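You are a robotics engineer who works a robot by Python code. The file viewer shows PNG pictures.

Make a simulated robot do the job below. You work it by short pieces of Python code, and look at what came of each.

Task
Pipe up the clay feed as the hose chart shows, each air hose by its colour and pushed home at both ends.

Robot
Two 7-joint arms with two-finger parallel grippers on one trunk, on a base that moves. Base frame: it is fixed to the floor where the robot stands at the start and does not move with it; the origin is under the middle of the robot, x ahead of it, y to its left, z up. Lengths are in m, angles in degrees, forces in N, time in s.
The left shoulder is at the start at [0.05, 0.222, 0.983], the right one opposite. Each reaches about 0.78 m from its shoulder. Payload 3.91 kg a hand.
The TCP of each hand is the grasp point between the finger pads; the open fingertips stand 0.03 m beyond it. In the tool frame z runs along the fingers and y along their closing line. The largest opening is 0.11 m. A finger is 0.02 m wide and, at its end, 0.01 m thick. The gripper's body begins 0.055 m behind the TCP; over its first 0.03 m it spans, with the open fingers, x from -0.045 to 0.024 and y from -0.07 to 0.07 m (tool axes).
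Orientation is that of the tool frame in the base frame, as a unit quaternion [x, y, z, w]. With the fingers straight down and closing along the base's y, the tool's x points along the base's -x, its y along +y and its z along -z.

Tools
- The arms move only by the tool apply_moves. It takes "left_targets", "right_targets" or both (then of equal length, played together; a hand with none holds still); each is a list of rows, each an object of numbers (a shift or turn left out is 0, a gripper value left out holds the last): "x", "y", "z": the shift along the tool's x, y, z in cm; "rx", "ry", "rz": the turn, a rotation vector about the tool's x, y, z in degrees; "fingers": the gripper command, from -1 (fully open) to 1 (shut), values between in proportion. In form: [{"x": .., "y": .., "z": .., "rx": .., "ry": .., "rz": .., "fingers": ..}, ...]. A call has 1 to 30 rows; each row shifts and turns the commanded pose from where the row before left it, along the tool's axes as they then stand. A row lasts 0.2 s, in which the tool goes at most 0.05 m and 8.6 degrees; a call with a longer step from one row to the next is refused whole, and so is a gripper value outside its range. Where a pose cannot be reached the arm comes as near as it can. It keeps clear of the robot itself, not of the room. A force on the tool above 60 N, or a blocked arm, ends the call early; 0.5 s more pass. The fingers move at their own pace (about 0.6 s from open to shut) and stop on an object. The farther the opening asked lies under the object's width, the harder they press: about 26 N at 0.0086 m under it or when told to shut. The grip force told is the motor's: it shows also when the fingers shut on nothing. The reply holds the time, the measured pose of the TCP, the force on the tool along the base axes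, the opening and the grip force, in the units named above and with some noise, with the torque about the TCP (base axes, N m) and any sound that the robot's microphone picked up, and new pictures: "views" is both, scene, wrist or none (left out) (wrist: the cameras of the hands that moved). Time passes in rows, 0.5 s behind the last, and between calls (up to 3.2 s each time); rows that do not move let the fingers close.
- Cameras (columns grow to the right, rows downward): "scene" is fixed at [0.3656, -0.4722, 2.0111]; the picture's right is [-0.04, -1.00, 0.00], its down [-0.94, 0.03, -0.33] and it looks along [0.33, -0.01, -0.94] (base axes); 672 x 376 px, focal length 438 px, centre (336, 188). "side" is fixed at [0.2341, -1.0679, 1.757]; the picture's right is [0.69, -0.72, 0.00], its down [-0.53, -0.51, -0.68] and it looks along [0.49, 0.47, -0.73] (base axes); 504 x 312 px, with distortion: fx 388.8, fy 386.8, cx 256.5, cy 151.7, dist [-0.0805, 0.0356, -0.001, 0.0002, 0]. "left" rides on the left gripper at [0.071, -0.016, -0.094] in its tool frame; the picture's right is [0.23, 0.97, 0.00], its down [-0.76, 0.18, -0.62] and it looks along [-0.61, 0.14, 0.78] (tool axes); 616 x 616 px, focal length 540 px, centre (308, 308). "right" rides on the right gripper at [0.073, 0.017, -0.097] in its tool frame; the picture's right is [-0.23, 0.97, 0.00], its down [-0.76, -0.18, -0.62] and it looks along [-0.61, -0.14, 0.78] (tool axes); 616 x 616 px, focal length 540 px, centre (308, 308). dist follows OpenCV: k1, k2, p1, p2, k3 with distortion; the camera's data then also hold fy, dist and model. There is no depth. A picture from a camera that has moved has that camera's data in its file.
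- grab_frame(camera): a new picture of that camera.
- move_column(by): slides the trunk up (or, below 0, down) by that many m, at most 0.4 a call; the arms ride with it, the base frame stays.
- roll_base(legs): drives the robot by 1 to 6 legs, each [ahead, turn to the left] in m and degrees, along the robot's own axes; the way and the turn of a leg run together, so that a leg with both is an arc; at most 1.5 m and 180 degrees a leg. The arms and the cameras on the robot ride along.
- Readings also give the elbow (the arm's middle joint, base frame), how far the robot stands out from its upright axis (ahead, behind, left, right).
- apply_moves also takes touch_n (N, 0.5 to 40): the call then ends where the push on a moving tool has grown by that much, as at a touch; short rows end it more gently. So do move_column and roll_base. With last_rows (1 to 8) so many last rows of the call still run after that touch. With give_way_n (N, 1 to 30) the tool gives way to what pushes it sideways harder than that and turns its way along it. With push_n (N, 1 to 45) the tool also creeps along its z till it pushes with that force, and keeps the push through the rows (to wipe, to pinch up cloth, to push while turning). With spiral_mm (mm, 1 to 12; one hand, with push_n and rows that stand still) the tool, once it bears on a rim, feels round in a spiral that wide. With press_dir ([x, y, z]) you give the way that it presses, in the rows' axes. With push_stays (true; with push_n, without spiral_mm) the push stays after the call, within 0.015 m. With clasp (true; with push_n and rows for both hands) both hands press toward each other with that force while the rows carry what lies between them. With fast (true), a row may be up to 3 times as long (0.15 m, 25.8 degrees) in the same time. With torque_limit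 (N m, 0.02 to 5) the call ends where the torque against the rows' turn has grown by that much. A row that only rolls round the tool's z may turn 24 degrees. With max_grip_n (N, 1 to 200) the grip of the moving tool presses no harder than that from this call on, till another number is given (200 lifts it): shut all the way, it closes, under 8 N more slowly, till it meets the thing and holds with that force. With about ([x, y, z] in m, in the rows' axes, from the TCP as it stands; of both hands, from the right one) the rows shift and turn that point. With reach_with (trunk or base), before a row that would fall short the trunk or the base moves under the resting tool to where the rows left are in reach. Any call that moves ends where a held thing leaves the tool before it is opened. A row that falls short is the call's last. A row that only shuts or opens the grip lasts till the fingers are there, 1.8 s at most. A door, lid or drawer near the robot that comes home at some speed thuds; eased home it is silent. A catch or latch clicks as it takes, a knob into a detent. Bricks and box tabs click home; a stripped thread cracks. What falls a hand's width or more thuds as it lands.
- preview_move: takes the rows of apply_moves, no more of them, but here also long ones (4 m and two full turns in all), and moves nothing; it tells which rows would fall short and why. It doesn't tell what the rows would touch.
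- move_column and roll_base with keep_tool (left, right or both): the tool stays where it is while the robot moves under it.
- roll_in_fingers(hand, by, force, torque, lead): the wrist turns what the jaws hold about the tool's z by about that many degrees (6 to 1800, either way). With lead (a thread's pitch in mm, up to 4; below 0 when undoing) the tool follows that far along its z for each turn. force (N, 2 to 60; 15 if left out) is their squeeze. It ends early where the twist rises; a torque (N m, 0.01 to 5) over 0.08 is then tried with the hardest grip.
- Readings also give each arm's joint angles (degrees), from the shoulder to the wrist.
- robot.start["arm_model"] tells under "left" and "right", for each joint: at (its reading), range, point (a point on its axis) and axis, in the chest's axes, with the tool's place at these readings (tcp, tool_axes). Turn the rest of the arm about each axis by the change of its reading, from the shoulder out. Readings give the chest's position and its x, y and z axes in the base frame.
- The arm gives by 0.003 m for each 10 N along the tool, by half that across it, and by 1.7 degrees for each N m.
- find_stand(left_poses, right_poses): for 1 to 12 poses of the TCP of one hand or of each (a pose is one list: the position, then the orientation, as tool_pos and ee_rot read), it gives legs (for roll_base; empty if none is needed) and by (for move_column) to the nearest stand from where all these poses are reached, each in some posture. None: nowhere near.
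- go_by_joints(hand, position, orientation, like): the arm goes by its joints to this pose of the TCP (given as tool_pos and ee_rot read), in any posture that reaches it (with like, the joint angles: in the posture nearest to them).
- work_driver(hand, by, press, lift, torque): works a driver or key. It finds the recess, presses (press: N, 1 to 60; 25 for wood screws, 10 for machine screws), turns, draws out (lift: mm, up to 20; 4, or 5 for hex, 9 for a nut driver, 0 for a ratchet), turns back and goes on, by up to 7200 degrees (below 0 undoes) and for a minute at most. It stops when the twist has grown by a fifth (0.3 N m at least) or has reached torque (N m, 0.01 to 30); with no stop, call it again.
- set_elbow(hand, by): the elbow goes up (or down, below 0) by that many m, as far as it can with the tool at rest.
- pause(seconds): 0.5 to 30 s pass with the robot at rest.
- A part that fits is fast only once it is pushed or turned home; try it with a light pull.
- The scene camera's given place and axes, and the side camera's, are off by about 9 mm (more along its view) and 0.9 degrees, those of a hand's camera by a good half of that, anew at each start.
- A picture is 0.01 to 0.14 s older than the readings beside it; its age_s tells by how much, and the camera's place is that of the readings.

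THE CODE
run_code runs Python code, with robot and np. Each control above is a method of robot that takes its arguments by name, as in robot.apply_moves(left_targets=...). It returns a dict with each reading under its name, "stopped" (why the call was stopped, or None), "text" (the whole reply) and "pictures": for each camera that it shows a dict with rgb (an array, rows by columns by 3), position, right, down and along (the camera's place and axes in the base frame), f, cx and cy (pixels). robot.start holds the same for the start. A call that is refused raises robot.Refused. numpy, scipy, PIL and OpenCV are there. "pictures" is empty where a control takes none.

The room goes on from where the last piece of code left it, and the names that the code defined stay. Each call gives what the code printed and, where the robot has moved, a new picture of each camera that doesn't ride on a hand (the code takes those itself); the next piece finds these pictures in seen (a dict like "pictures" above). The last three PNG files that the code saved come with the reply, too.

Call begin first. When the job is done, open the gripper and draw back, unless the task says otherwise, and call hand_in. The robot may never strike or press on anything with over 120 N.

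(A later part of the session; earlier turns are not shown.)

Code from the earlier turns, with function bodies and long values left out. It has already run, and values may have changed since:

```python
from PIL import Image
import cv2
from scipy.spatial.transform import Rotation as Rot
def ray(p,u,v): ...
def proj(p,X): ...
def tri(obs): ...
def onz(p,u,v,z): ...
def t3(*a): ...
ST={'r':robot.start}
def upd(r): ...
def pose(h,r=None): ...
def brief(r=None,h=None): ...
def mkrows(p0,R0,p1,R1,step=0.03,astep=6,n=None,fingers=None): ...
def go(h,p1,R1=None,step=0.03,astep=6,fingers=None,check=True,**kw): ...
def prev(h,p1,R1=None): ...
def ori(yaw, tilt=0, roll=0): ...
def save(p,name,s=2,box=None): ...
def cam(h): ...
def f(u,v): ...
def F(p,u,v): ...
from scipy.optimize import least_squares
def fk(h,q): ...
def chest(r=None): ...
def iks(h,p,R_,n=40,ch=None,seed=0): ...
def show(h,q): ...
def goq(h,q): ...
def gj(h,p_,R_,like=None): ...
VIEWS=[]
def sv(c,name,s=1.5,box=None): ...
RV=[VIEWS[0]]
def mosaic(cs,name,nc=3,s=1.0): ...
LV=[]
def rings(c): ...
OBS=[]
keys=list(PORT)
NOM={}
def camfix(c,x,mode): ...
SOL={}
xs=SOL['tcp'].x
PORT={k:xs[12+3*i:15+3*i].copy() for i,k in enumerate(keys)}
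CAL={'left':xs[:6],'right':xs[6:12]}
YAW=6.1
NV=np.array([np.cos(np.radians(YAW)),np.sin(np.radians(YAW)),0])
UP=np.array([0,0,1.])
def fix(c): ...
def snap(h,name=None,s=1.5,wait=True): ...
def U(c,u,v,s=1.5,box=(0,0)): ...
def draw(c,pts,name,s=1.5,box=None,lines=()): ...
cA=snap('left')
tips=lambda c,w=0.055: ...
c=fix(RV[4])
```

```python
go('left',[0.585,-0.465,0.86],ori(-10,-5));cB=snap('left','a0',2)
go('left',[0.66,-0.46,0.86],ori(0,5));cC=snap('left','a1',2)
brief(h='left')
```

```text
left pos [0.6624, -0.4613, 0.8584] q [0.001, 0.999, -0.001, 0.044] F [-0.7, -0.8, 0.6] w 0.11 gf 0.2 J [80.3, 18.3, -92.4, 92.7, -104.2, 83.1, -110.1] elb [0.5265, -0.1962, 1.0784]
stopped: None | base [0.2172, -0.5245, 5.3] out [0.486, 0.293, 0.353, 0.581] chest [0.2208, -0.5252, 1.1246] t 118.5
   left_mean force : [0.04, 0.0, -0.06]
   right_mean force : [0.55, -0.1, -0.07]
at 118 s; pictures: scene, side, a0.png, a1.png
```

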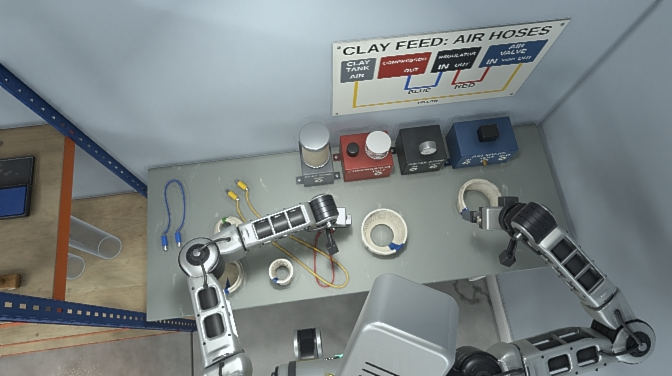

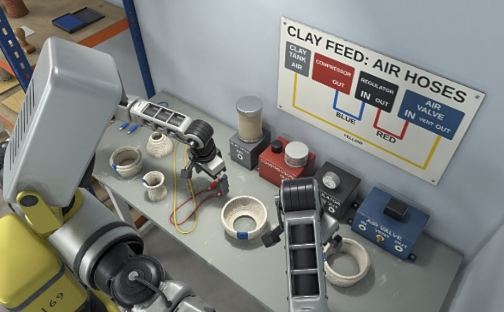

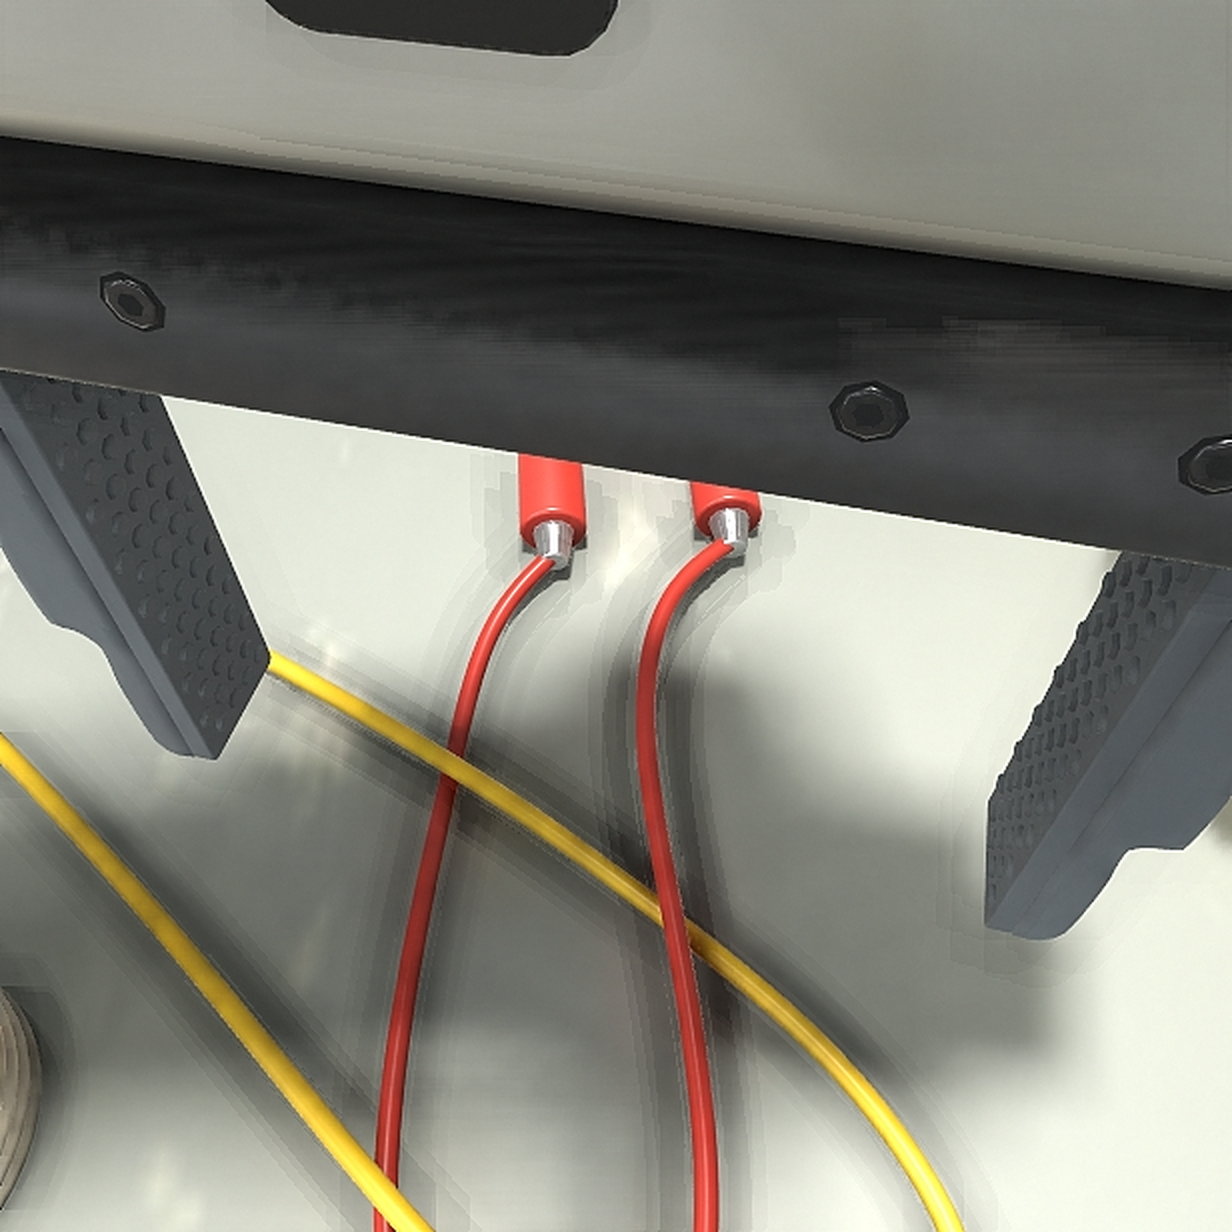

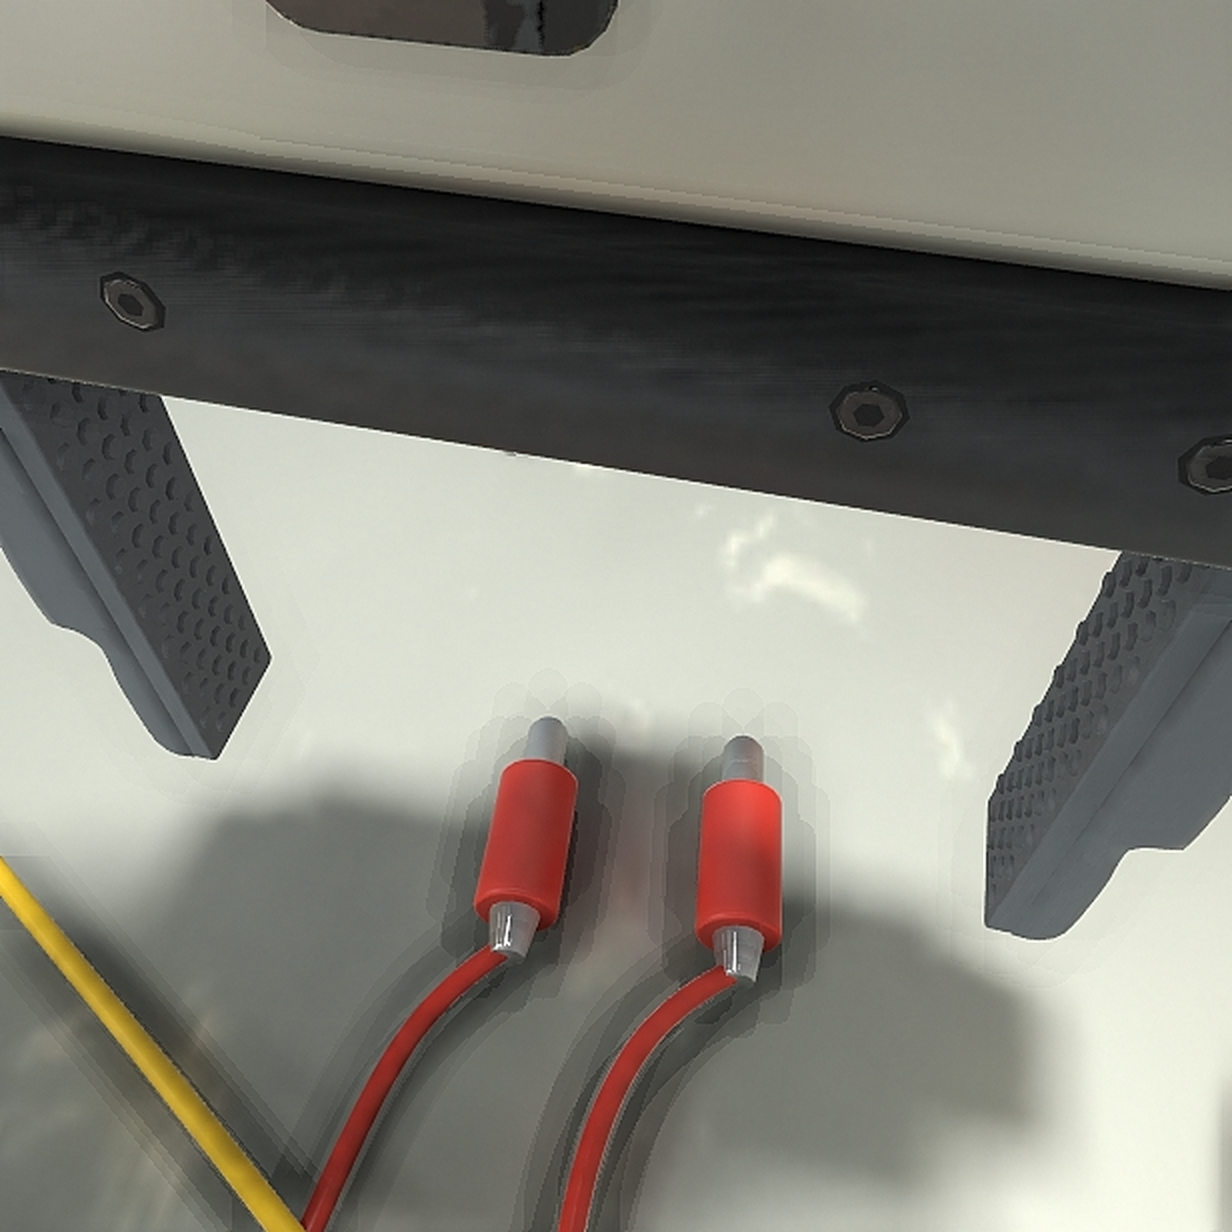

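```python
go('left',[0.70,-0.40,0.88],ori(-50,5));cD=snap('left','a0',2)
go('left',[0.62,-0.30,1.02],ori(0,10))
go('right',[0.70,-0.90,0.99],ori(0,-5));cE=snap('right','a1',1.5)
go('right',[0.74,-0.80,0.93],ori(-70,20));cF=snap('right','a2',1.5)
brief()
```

```text
left pos [0.6199, -0.3002, 1.02] q [0.001, 0.996, -0.001, 0.088] F [0.4, 0.2, -0.5] w 0.11 gf 0.0 J [108.8, 50.9, -96.4, 115.7, -84.5, 87.0, -121.1] elb [0.4205, -0.0631, 1.1894]
right pos [0.7414, -0.7984, 0.9304] q [0.565, 0.806, -0.098, 0.144] F [0.1, 1.2, 0.9] w 0.11 gf 0.2 J [83.7, 51.0, -84.7, 94.2, -111.8, 99.9, -63.2] elb [0.5138, -0.9397, 1.1095]
stopped: None | base [0.2172, -0.5245, 5.3] out [0.563, 0.293, 0.502, 0.506] chest [0.2199, -0.5248, 1.1271] t 128.9
   left_mean force : [0.04, -0.4, 0.26]
   right_mean force : [0.14, -0.49, -0.14]
at 129 s; pictures: scene, side, a0.png, a1.png, a2.png
```

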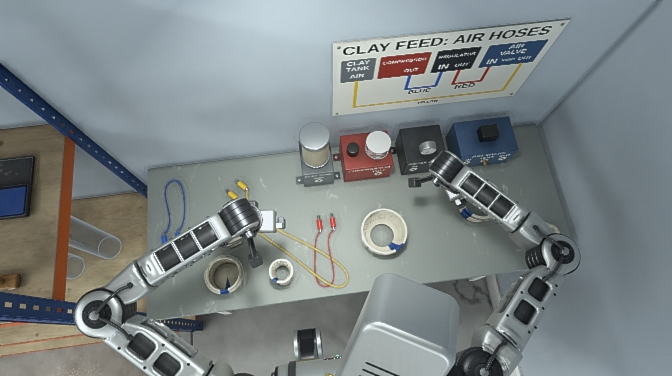

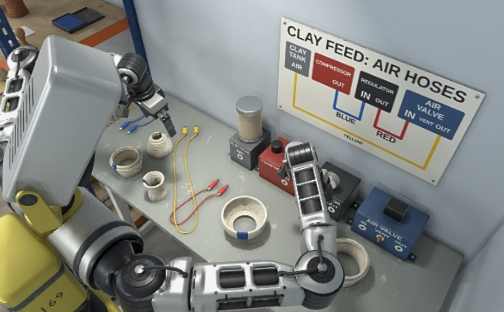

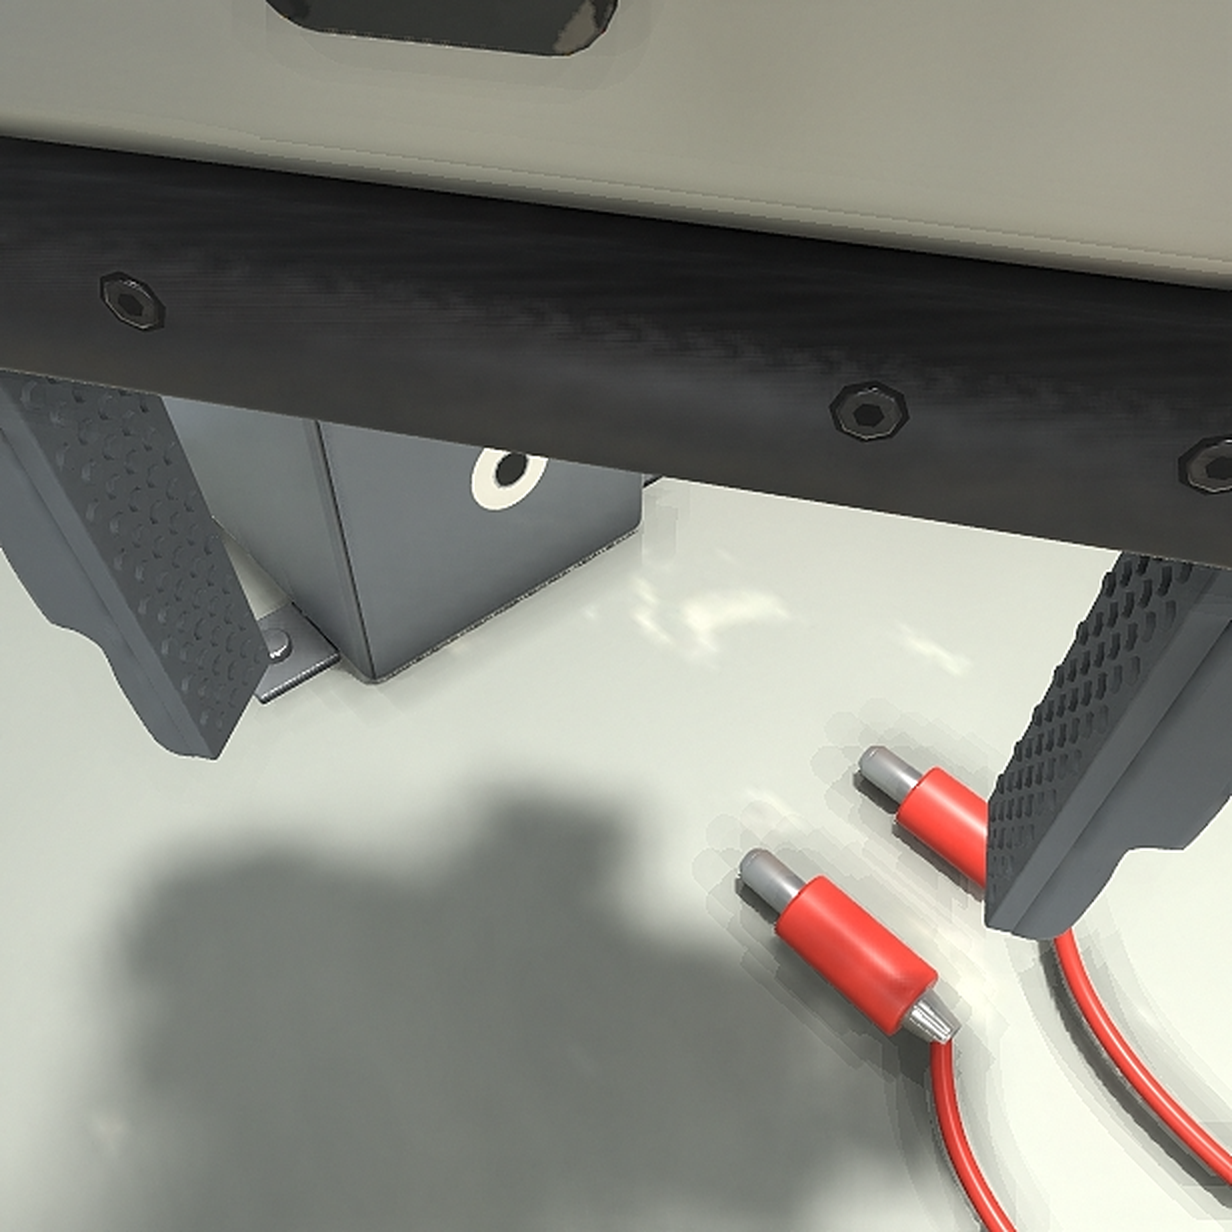

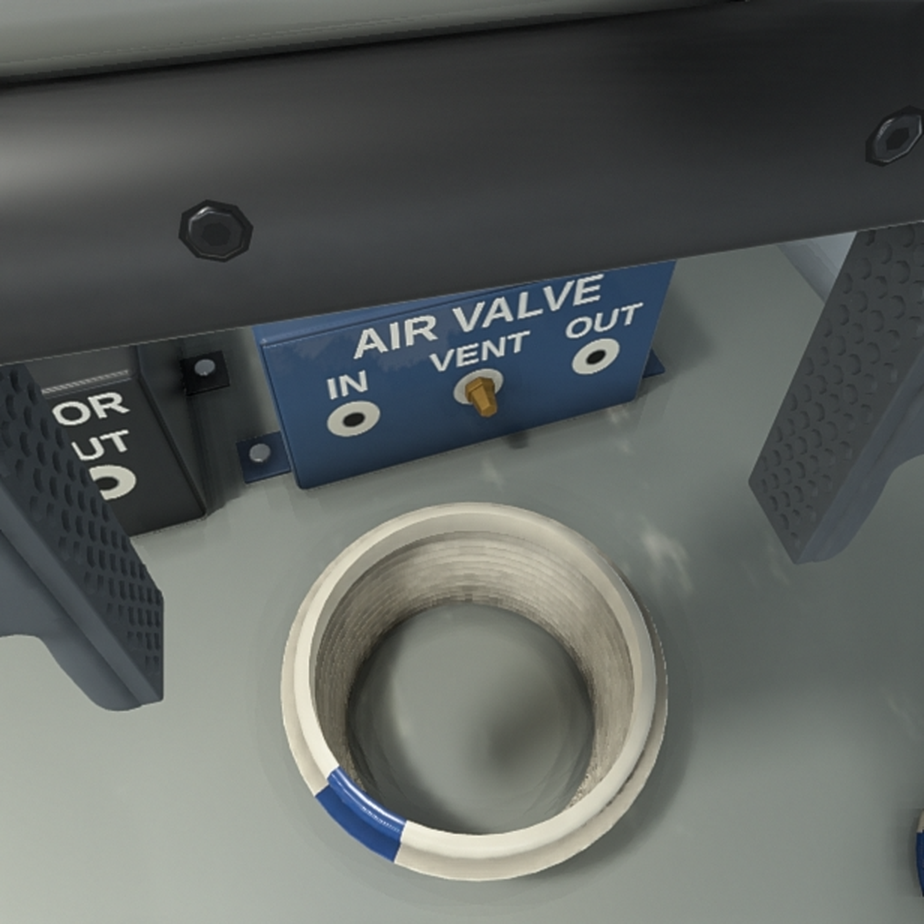

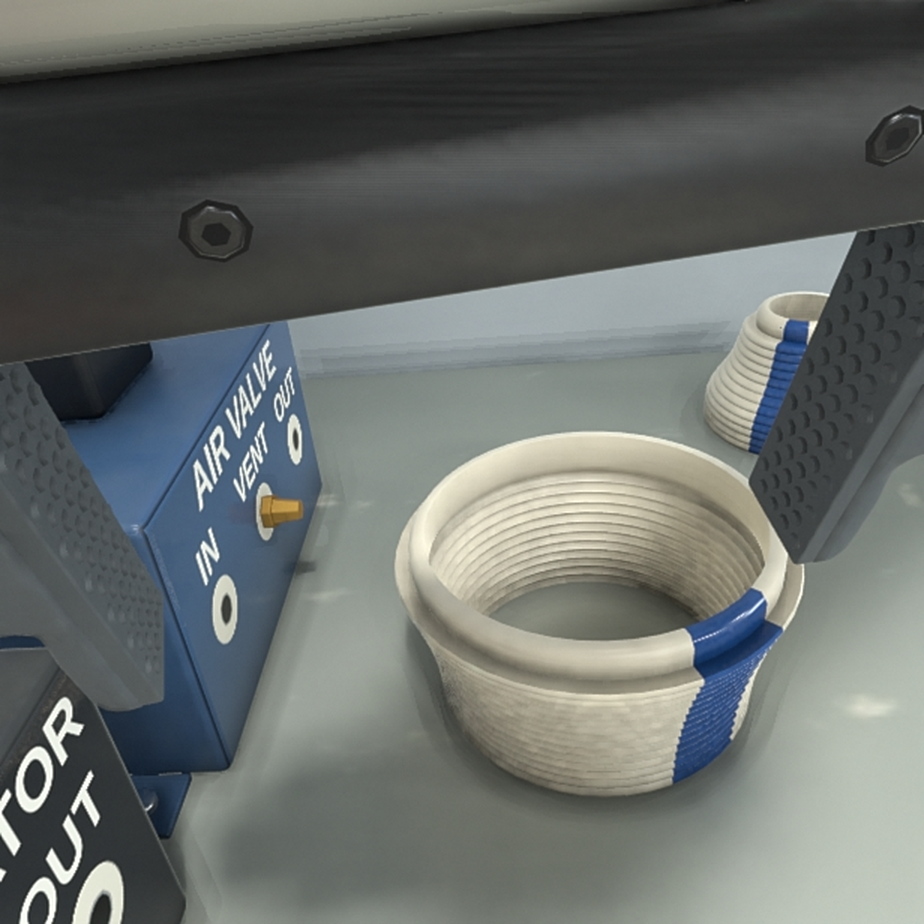

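```python
print('blue mark corner',tri([U(cE,404,838),U(cF,765,600)]),tri([U(cE,396,862),U(cF,783,628)]),tri([U(cE,315,793),U(cF,700,680)]))
print('valve BL corner',tri([U(cE,303,489),U(cF,229,770)]),'top',tri([U(cE,265,340),U(cF,137,529)]),'vent tip',tri([U(cE,487,412),U(cF,302,509)]))
def circ(pts):
    pts=np.array(pts)[:,:2];s=np.linalg.lstsq(np.c_[2*pts,np.ones(len(pts))],(pts**2).sum(1),rcond=None)[0];return s[:2],np.sqrt(s[2]+s[:2]@s[:2])
for z in(0.825,0.83,0.835,0.84):
    print(z,circ([onz(*U(cE,*p),z) for p in[(281,690),(480,880),(667,700),(330,810),(630,820)]]),circ([onz(*U(cF,*p),z) for p in[(395,570),(600,693),(804,570),(470,665),(740,665)]]))
print('R1 tip',tri([U(cC,548,718,2),U(cD,747,855,2)]),'tail',tri([U(cC,508,957,2),U(cD,951,1037,2),U(cB,555,563,2)]))
print('R2 tip',tri([U(cC,743,737,2),U(cD,866,751,2)]),'tail',tri([U(cC,740,979,2),U(cB,733,547,2)]))
for z in(0.783,0.784):
    print([onz(*U(cD,*p,2),z) for p in[(747,855),(793,900),(917,1003),(951,1037),(815,875),(777,927)]])
```

```text
blue mark corner (array([ 0.6794, -0.8748,  0.8418]), [0.3, 0.3]) (array([ 0.6747, -0.8713,  0.8351]), [0.2, 0.2]) (array([ 0.6986, -0.8508,  0.8354]), [0.3, 0.3])
valve BL corner (array([ 0.8433, -0.8551,  0.7811]), [0.2, 0.2]) top (array([ 0.8449, -0.8564,  0.8778]), [0.1, 0.1]) vent tip (array([ 0.8352, -0.9376,  0.8266]), [0.5, 0.5])
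0.825 (array([ 0.7292, -0.9083]), np.float64(0.06558031213345672)) (array([ 0.7269, -0.9215]), np.float64(0.0675783257514349))
0.83 (array([ 0.7275, -0.9078]), np.float64(0.06436073590254733)) (array([ 0.7268, -0.9151]), np.float64(0.06561505736695801))
0.835 (array([ 0.7258, -0.9073]), np.float64(0.0631411596716326)) (array([ 0.7267, -0.9086]), np.float64(0.06365178898247653))
0.84 (array([ 0.724 , -0.9067]), np.float64(0.061921583440715806)) (array([ 0.7267, -0.9021]), np.float64(0.06168852059799183))
R1 tip (array([ 0.7036, -0.4409,  0.7898]), [0.7, 0.7]) tail (array([ 0.6545, -0.4477,  0.7862]), [1.1, 0.4, 0.9])
R2 tip (array([ 0.7085, -0.4792,  0.7895]), [0.7, 0.7]) tail (array([ 0.6649, -0.4866,  0.7787]), [0.2, 0.2])
[array([ 0.7056, -0.4437,  0.783 ]), array([ 0.6924, -0.4445,  0.783 ]), array([ 0.6628, -0.4491,  0.783 ]), array([ 0.6547, -0.4495,  0.783 ]), array([ 0.694 , -0.4521,  0.783 ]), array([ 0.6898, -0.4379,  0.783 ])]
[array([ 0.7052, -0.4432,  0.784 ]), array([ 0.692, -0.444,  0.784]), array([ 0.6627, -0.4486,  0.784 ]), array([ 0.6545, -0.449 ,  0.784 ]), array([ 0.6936, -0.4515,  0.784 ]), array([ 0.6895, -0.4375,  0.784 ])]
at 129 s; pictures: none, as the robot has not moved
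```

```python
from scipy.optimize import minimize
def cmask(c,col):
    a=c['rgb'].astype(float);R_,G_,B_=a[...,0],a[...,1],a[...,2];m=a.max(2)+8
    s={'red':(R_-np.maximum(G_,B_))/m,'blue':(B_-R_)/m,'yellow':(np.minimum(R_,G_)-B_)/m}[col]
    lo,hi={'red':(0.15,0.45),'blue':(0.25,0.55),'yellow':(0.2,0.45)}[col]
    return np.clip((s-lo)/(hi-lo),0,1)
def projN(c,X):
    d=np.array(X)-c['position'];z=d@c['along'];return np.c_[c['cx']+c['f']*(d@c['right'])/z,c['cy']+c['f']*(d@c['down'])/z]
TH=np.linspace(0,2*np.pi,33)
def dirv(yaw,pit=0): y,p=np.radians([yaw,pit]);return np.array([np.cos(y)*np.cos(p),np.sin(y)*np.cos(p),np.sin(p)])
def cring(C,d,r):
    a=np.cross(d,[0.01,0.02,1]);a/=np.linalg.norm(a);b=np.cross(d,a);return C+r*(np.outer(np.cos(TH),a)+np.outer(np.sin(TH),b))
def sil(c,C,d,r,Ln,box,ss=3,ferr=True):
    x0,y0,x1,y1=box;im=np.zeros(((y1-y0)*ss,(x1-x0)*ss),np.uint8)
    def fill(P,val):
        uv=(projN(c,P)-[x0,y0])*ss-0.5;cv2.fillConvexPoly(im,cv2.convexHull((uv*16).astype(np.int32)),val,cv2.LINE_AA,4)
    fill(np.r_[cring(C+d*Ln/2,d,r),cring(C-d*Ln/2,d,r)],255)
    v=(c['position']-C)@d
    if v<-Ln/2: fill(np.r_[cring(C-d*Ln/2,d,0.0042),cring(C-d*(Ln/2+0.008),d,0.003)],0)
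    if v>Ln/2: fill(np.r_[cring(C+d*Ln/2,d,0.004),cring(C+d*(Ln/2+0.012),d,0.004)],0)
    return cv2.resize(im,(x1-x0,y1-y0),interpolation=cv2.INTER_AREA)/255.
PR,PL,PZ=0.0075,0.029,0.788
def fitplug(cs,col,C0,yaw0,free=('x','y','yaw'),pit0=0):
    base=dict(x=C0[0],y=C0[1],z=C0[2] if len(C0)>2 else PZ,yaw=yaw0,pit=pit0,r=PR,L=PL);sc=dict(x=.002,y=.002,z=.002,yaw=5,pit=5,r=.001,L=.002)
    Ms=[cmask(c,col) for c in cs]
    for rep in range(2):
        bx=[]
        for c in cs:
            Cc=np.array([base['x'],base['y'],base['z']]);uv=proj(c,Cc);w=int(0.026*c['f']/((Cc-c['position'])@c['along']));bx.append((max(0,int(uv[0])-w),max(0,int(uv[1])-w),min(616,int(uv[0])+w),min(616,int(uv[1])+w)))
        def par(x):
            p=dict(base)
            for k,v in zip(free,x):p[k]+=v*sc[k]
            return p
        def cost(x):
            p=par(x);t=0
            for c,M,b in zip(cs,Ms,bx):
                s=sil(c,np.array([p['x'],p['y'],p['z']]),dirv(p['yaw'],p['pit']),p['r'],p['L'],b);m=M[b[1]:b[3],b[0]:b[2]];t+=((s-m)**2).sum()
            return t
        n=len(free);s=minimize(cost,np.zeros(n),method='Nelder-Mead',options=dict(initial_simplex=np.r_[np.zeros((1,n)),np.eye(n)],xatol=0.02,fatol=0.2,maxfev=600))
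        base=par(s.x)
    return base
def pC(p): return np.array([p['x'],p['y'],p['z']])
def plines(p):
    C=pC(p);d=dirv(p['yaw'],p['pit']);return [cring(C+d*p['L']/2,d,p['r']),cring(C-d*p['L']/2,d,p['r']),[C-d*(p['L']/2+.008),C+d*(p['L']/2+.014)]]
def pp(p): return {k:round(float(v),4) for k,v in p.items()}
p=fitplug([cC,cD],'red',[0.676,-0.445],7,('x','y','z','yaw','r','L'));print(pp(p))
Image.fromarray(np.hstack([draw(c,[],None,4,b,plines(p)) for c,b in((cC,(200,330,420,520)),(cD,(320,350,540,540)))])).save('a0.png')
```

```text
{'x': 0.6764, 'y': -0.445, 'z': 0.7866, 'yaw': 6.9718, 'pit': 0.0, 'r': 0.0074, 'L': 0.0272}
at 129 s; pictures: a0.png
```

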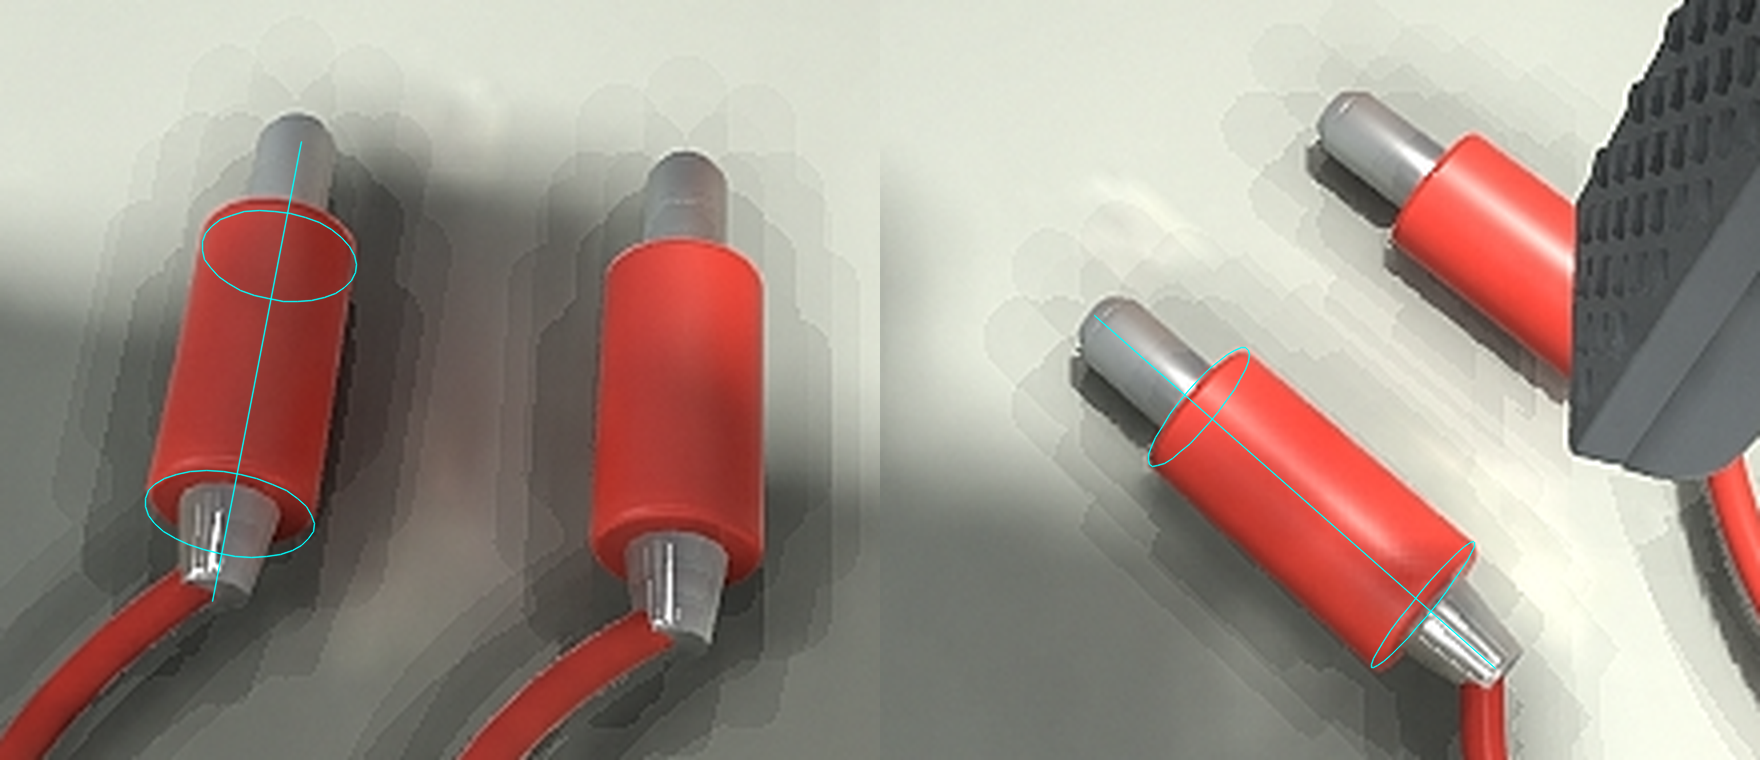

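```python
PL=0.028
def fw(w): return float(np.clip(1-2*w/0.11,-1,1))
def grip(h,w,n=1,**kw):
    return upd(robot.apply_moves(**{h+'_targets':[dict(fingers=fw(w))]*n},**kw))
def settle(h,p1,R1,tol=0.0007,n=3):
    for i in range(n):
        p,R_=pose(h)
        if np.linalg.norm(p-p1)<tol and np.degrees((R_.inv()*R1).magnitude())<0.5:break
        go(h,p1,R1,check=False)
    return pose(h)[0]-p1
def grasp_pose(C,yaw,tilt,back=0.0015,hc=0.007):
    R_=ori(yaw,tilt);d=dirv(yaw);t=np.radians(tilt)
    mid=(min(0.02*np.cos(t),hc/np.tan(max(t,1e-3)))-hc*np.tan(t))/2
    corner=np.array(C)-d*(back+mid)-UP*hc
    return corner-R_.apply([0.01,0,0.03]),R_
p2=fitplug([cC],'red',[0.68,-0.483],7);print(pp(p2))
go('right',[0.68,-0.65,0.98],ori(0,15))
gp,gR=grasp_pose(pC(p2),p2['yaw'],15)
go('right',gp+[0,0,0.12],gR,fingers=fw(0.06));go('right',gp+[-0.01,0,0.05],gR);c=snap('right')
q2=fitplug([c],'red',pC(p2),p2['yaw']);print(pp(q2));draw(c,[],'a0',2,None,plines(q2));brief(h='right')
```

```text
{'x': 0.6813, 'y': -0.4833, 'z': 0.788, 'yaw': 7.7185, 'pit': 0.0, 'r': 0.0075, 'L': 0.028}
go err right 0.0045 0.4
{'x': 0.6813, 'y': -0.483, 'z': 0.788, 'yaw': 7.79, 'pit': 0.0, 'r': 0.0075, 'L': 0.028}
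right pos [0.662, -0.4841, 0.8623] q [-0.067, 0.989, 0.009, 0.13] F [0.3, -1.4, 0.0] w 0.0596 gf 0.1 J [80.1, 16.1, -93.0, 98.0, -115.1, 83.4, -98.3] elb [0.5821, -0.7768, 1.0711]
stopped: None | base [0.2172, -0.5245, 5.3] out [0.471, 0.293, 0.502, 0.337] chest [0.2213, -0.5237, 1.1229] t 134.9
   left_mean force : [0.23, -0.02, 0.0]
   right_mean force : [-0.07, -0.08, -0.06]
at 135 s; pictures: scene, side, a0.png
```

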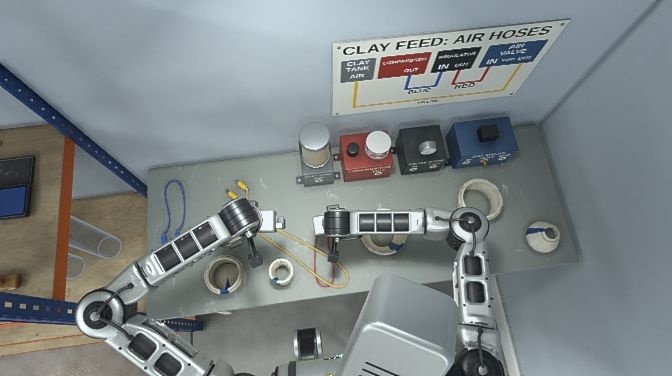

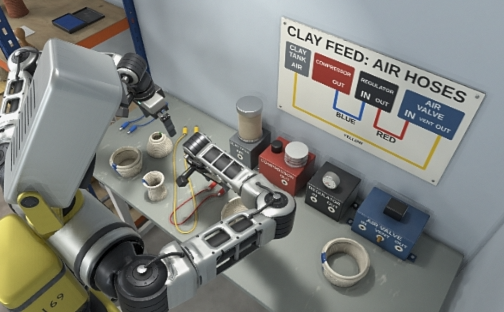

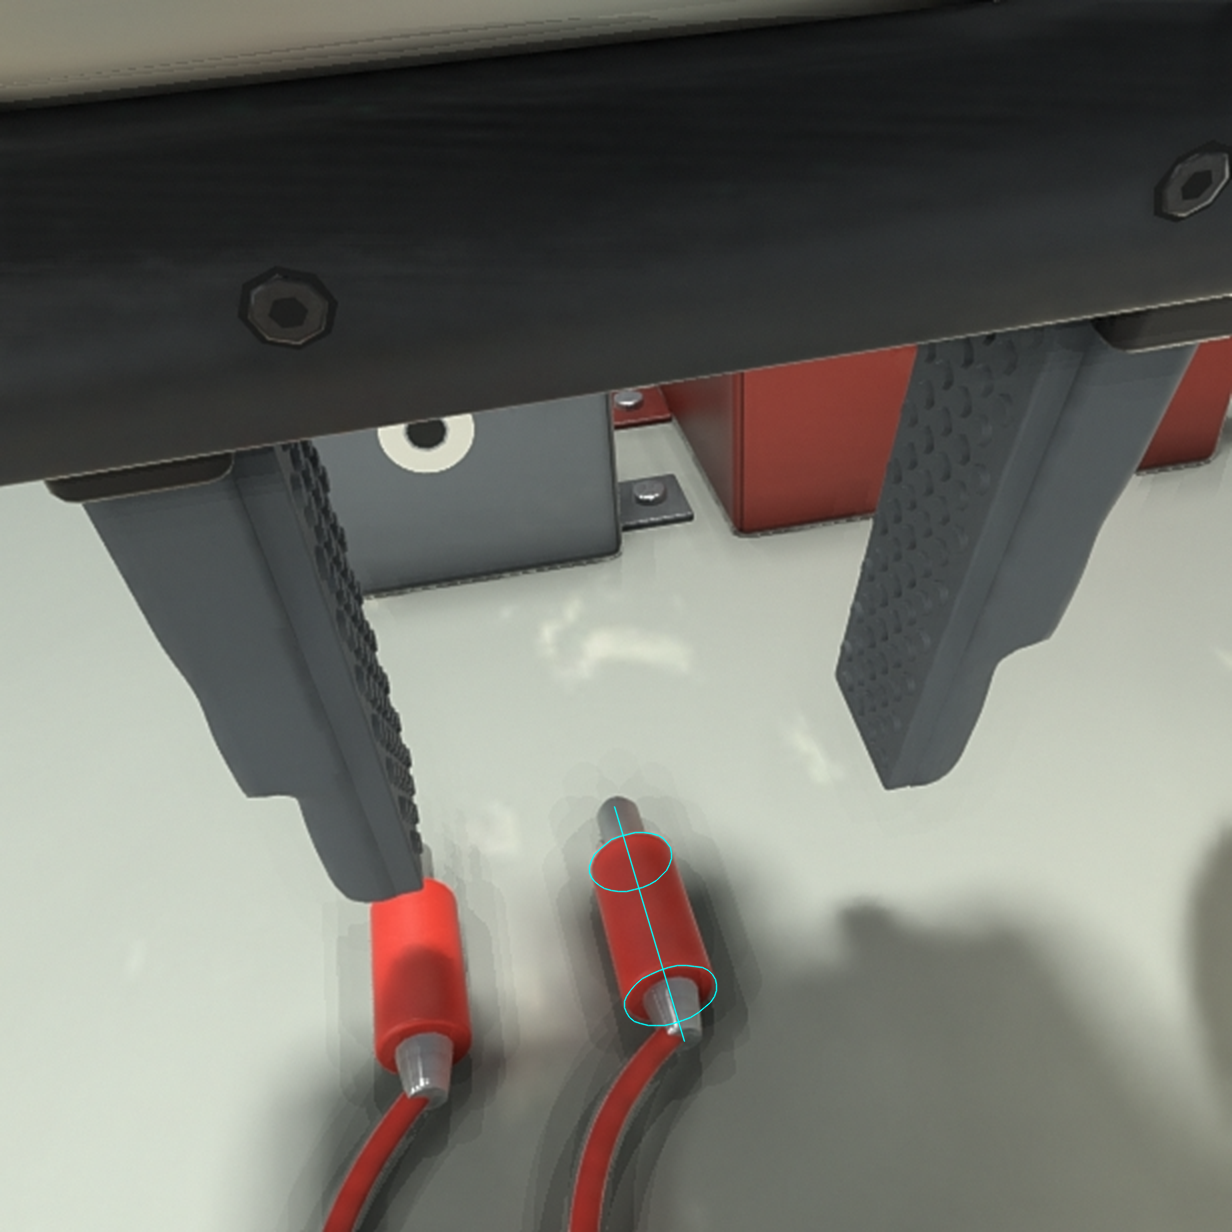

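```python
def shift(h,v,step=0.002,n=None,fingers=None,**kw):
    p0,R0=pose(h);rows=mkrows(p0,R0,p0+np.array(v),R0,step,6,n=n,fingers=fingers)
    return upd(robot.apply_moves(**{h+'_targets':rows},**kw))
def lowcorner(h):
    p,R_=pose(h);return min((p+R_.apply([a,0,0.03]))[2] for a in(-.01,.01))
gp,gR=grasp_pose(pC(q2),q2['yaw'],15)
go('right',gp+[0,0,0.025],gR,fingers=fw(0.03));print(settle('right',gp+[0,0,0.025],gR))
go('right',gp+[0,0,0.005],gR,step=0.005,touch_n=5);print(settle('right',gp+[0,0,0.005],gR));c=snap('right','a0',1.5)
r=shift('right',[0,0,-0.009],0.0005,touch_n=2.5);print(r['stopped'],r['right_force'],lowcorner('right'),pose('right')[0]-gp)
```

```text
[ 0.0007 -0.0003  0.0012]
[-0.0002 -0.0014  0.0002]
stopped in row 13 (right hand): the force on the tool changed by as much as was asked; the commanded pose now lies on the row's line, as far along as the tool got [0.3, 0.8, -0.4] 0.7800347598167651 [ 0.0001  0.0022 -0.001 ]
at 143 s; pictures: scene, side, a0.png
```

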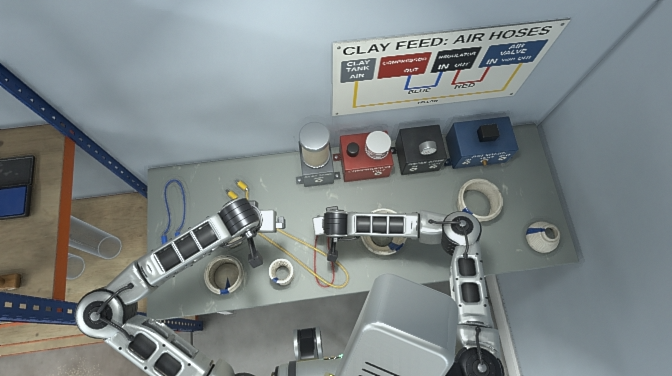

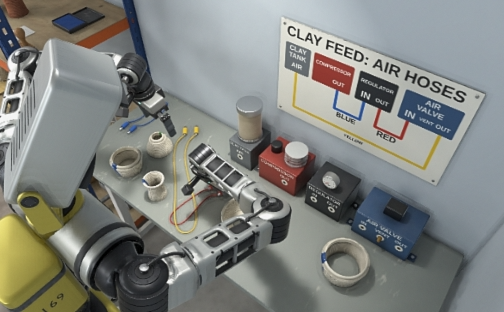

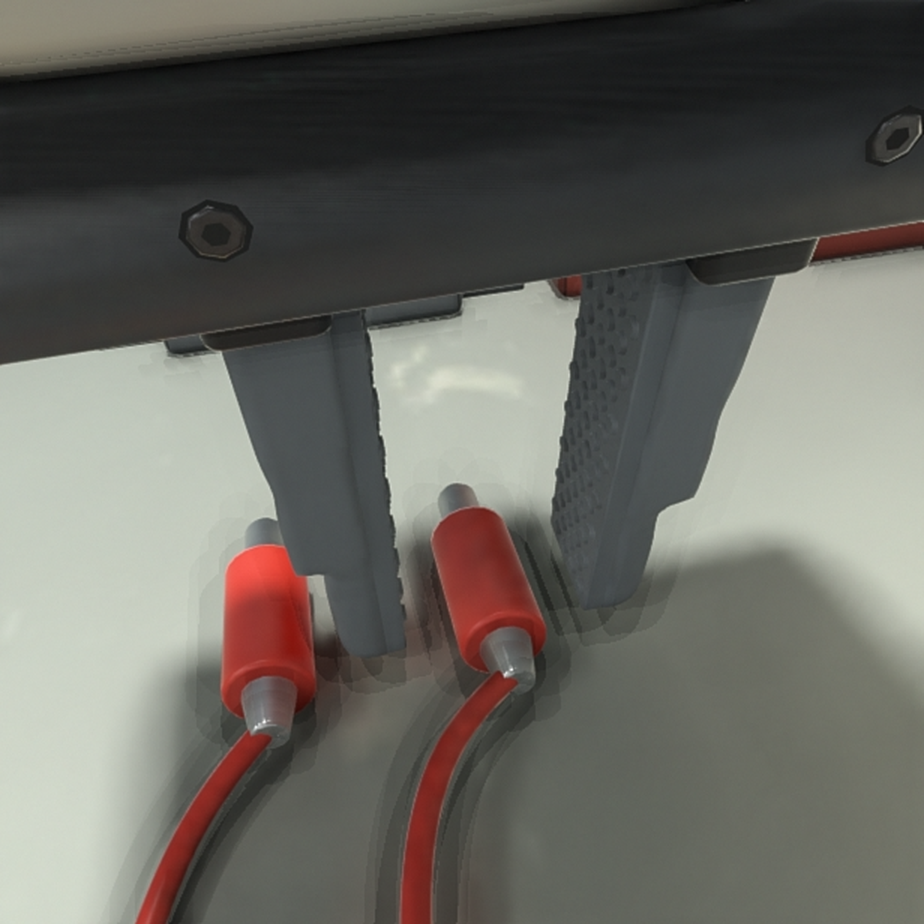

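```python
r=shift('right',[0,-0.001,0.0005],n=1)
grip('right',0.02);r=grip('right',0.0,2);brief(h='right');cg0=snap('right')
r=shift('right',[0,0,0.04],0.008);cg1=snap('right');brief(h='right')
Image.fromarray(np.hstack([draw(c,[],None,3,(170,220,470,520)) for c in(cg0,cg1)])).save('a0.png')
```

```text
right pos [0.6743, -0.4851, 0.8117] q [-0.071, 0.989, 0.01, 0.13] F [0.4, 0.7, -0.4] w 0.0136 gf 26.0 J [75.7, 15.0, -96.6, 92.3, -119.4, 77.3, -100.7] elb [0.5782, -0.7737, 1.0474]
stopped: None | base [0.2172, -0.5245, 5.3] out [0.482, 0.293, 0.502, 0.337] chest [0.2213, -0.5237, 1.1229] t 145.2
   left_mean force : [0.15, -0.06, 0.04]
   right_mean force : [0.28, 0.17, 0.5]
   right joints allow a turn about the tool's z of : [300.0, -80.0]
right pos [0.6727, -0.4845, 0.8524] q [-0.071, 0.989, 0.01, 0.13] F [-0.7, -1.3, -0.2] w 0.0136 gf 26.2 J [79.6, 15.8, -93.9, 95.1, -115.4, 81.2, -100.7] elb [0.5816, -0.7768, 1.0706]
stopped: None | base [0.2172, -0.5245, 5.3] out [0.483, 0.293, 0.502, 0.338] chest [0.2213, -0.5237, 1.1229] t 147.9
   left_mean force : [0.22, -0.22, -0.37]
   right_mean force : [-0.35, -0.16, -0.29]
at 148 s; pictures: scene, side, a0.png
```

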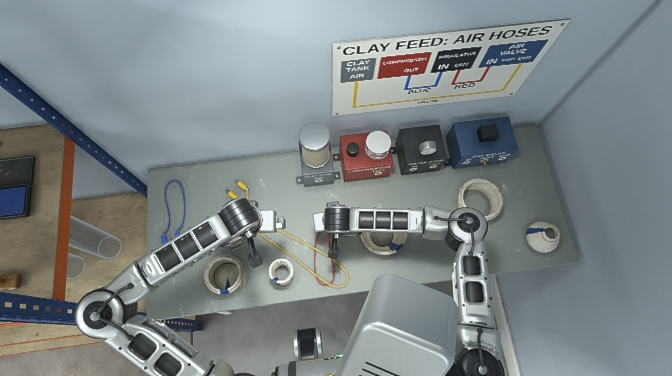

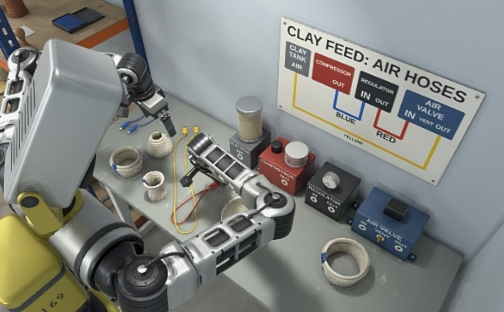

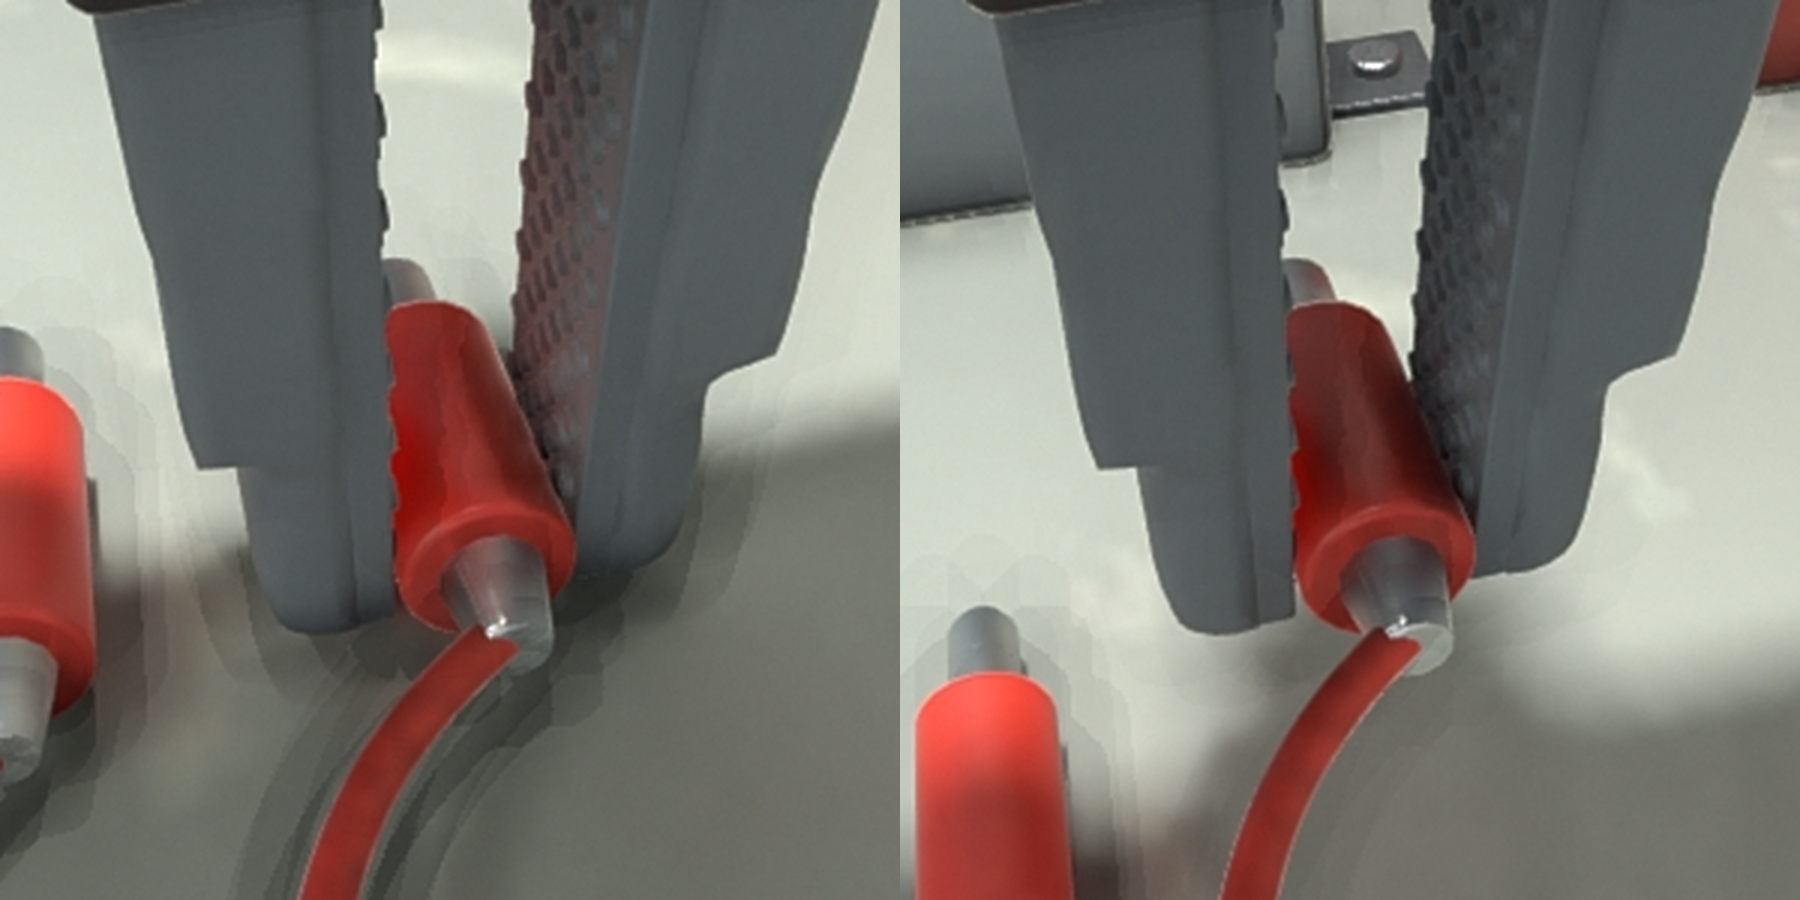

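```python
def look(name='v',sbox=(200,110,600,330),dbox=(90,80,440,312),s=3):
    a=cam('scene');b=cam('side')
    A=Image.fromarray(a['rgb']).crop(sbox);B=Image.fromarray(b['rgb']).crop(dbox)
    A=A.resize((A.width*s,A.height*s),Image.LANCZOS);B=B.resize((B.width*s,B.height*s),Image.LANCZOS)
    im=Image.new('RGB',(max(A.width,B.width),A.height+B.height));im.paste(A,(0,0));im.paste(B,(0,A.height));im.save(name+'.png');return a,b
go('left',[0.60,-0.20,1.03],ori(-35,10))
r=go('right',[0.62,-0.49,0.96],ori(8,15),step=0.008,touch_n=4);brief(h='right');look('a0');snap('left','a1',1.3)
```

```text
go err left 0.0022 2.0
right pos [0.6192, -0.4916, 0.9603] q [-0.067, 0.989, 0.009, 0.13] F [0.4, 0.1, -0.5] w 0.0136 gf 26.0 J [89.1, 17.6, -85.6, 109.1, -104.5, 93.8, -92.0] elb [0.5875, -0.784, 1.1226]
stopped: None | base [0.2172, -0.5245, 5.3] out [0.459, 0.293, 0.559, 0.345] chest [0.2206, -0.5253, 1.1262] t 155.7
   right joints allow a turn about the tool's z of : [270.0, -80.0]
at 156 s; pictures: scene, side, a0.png, a1.png
```

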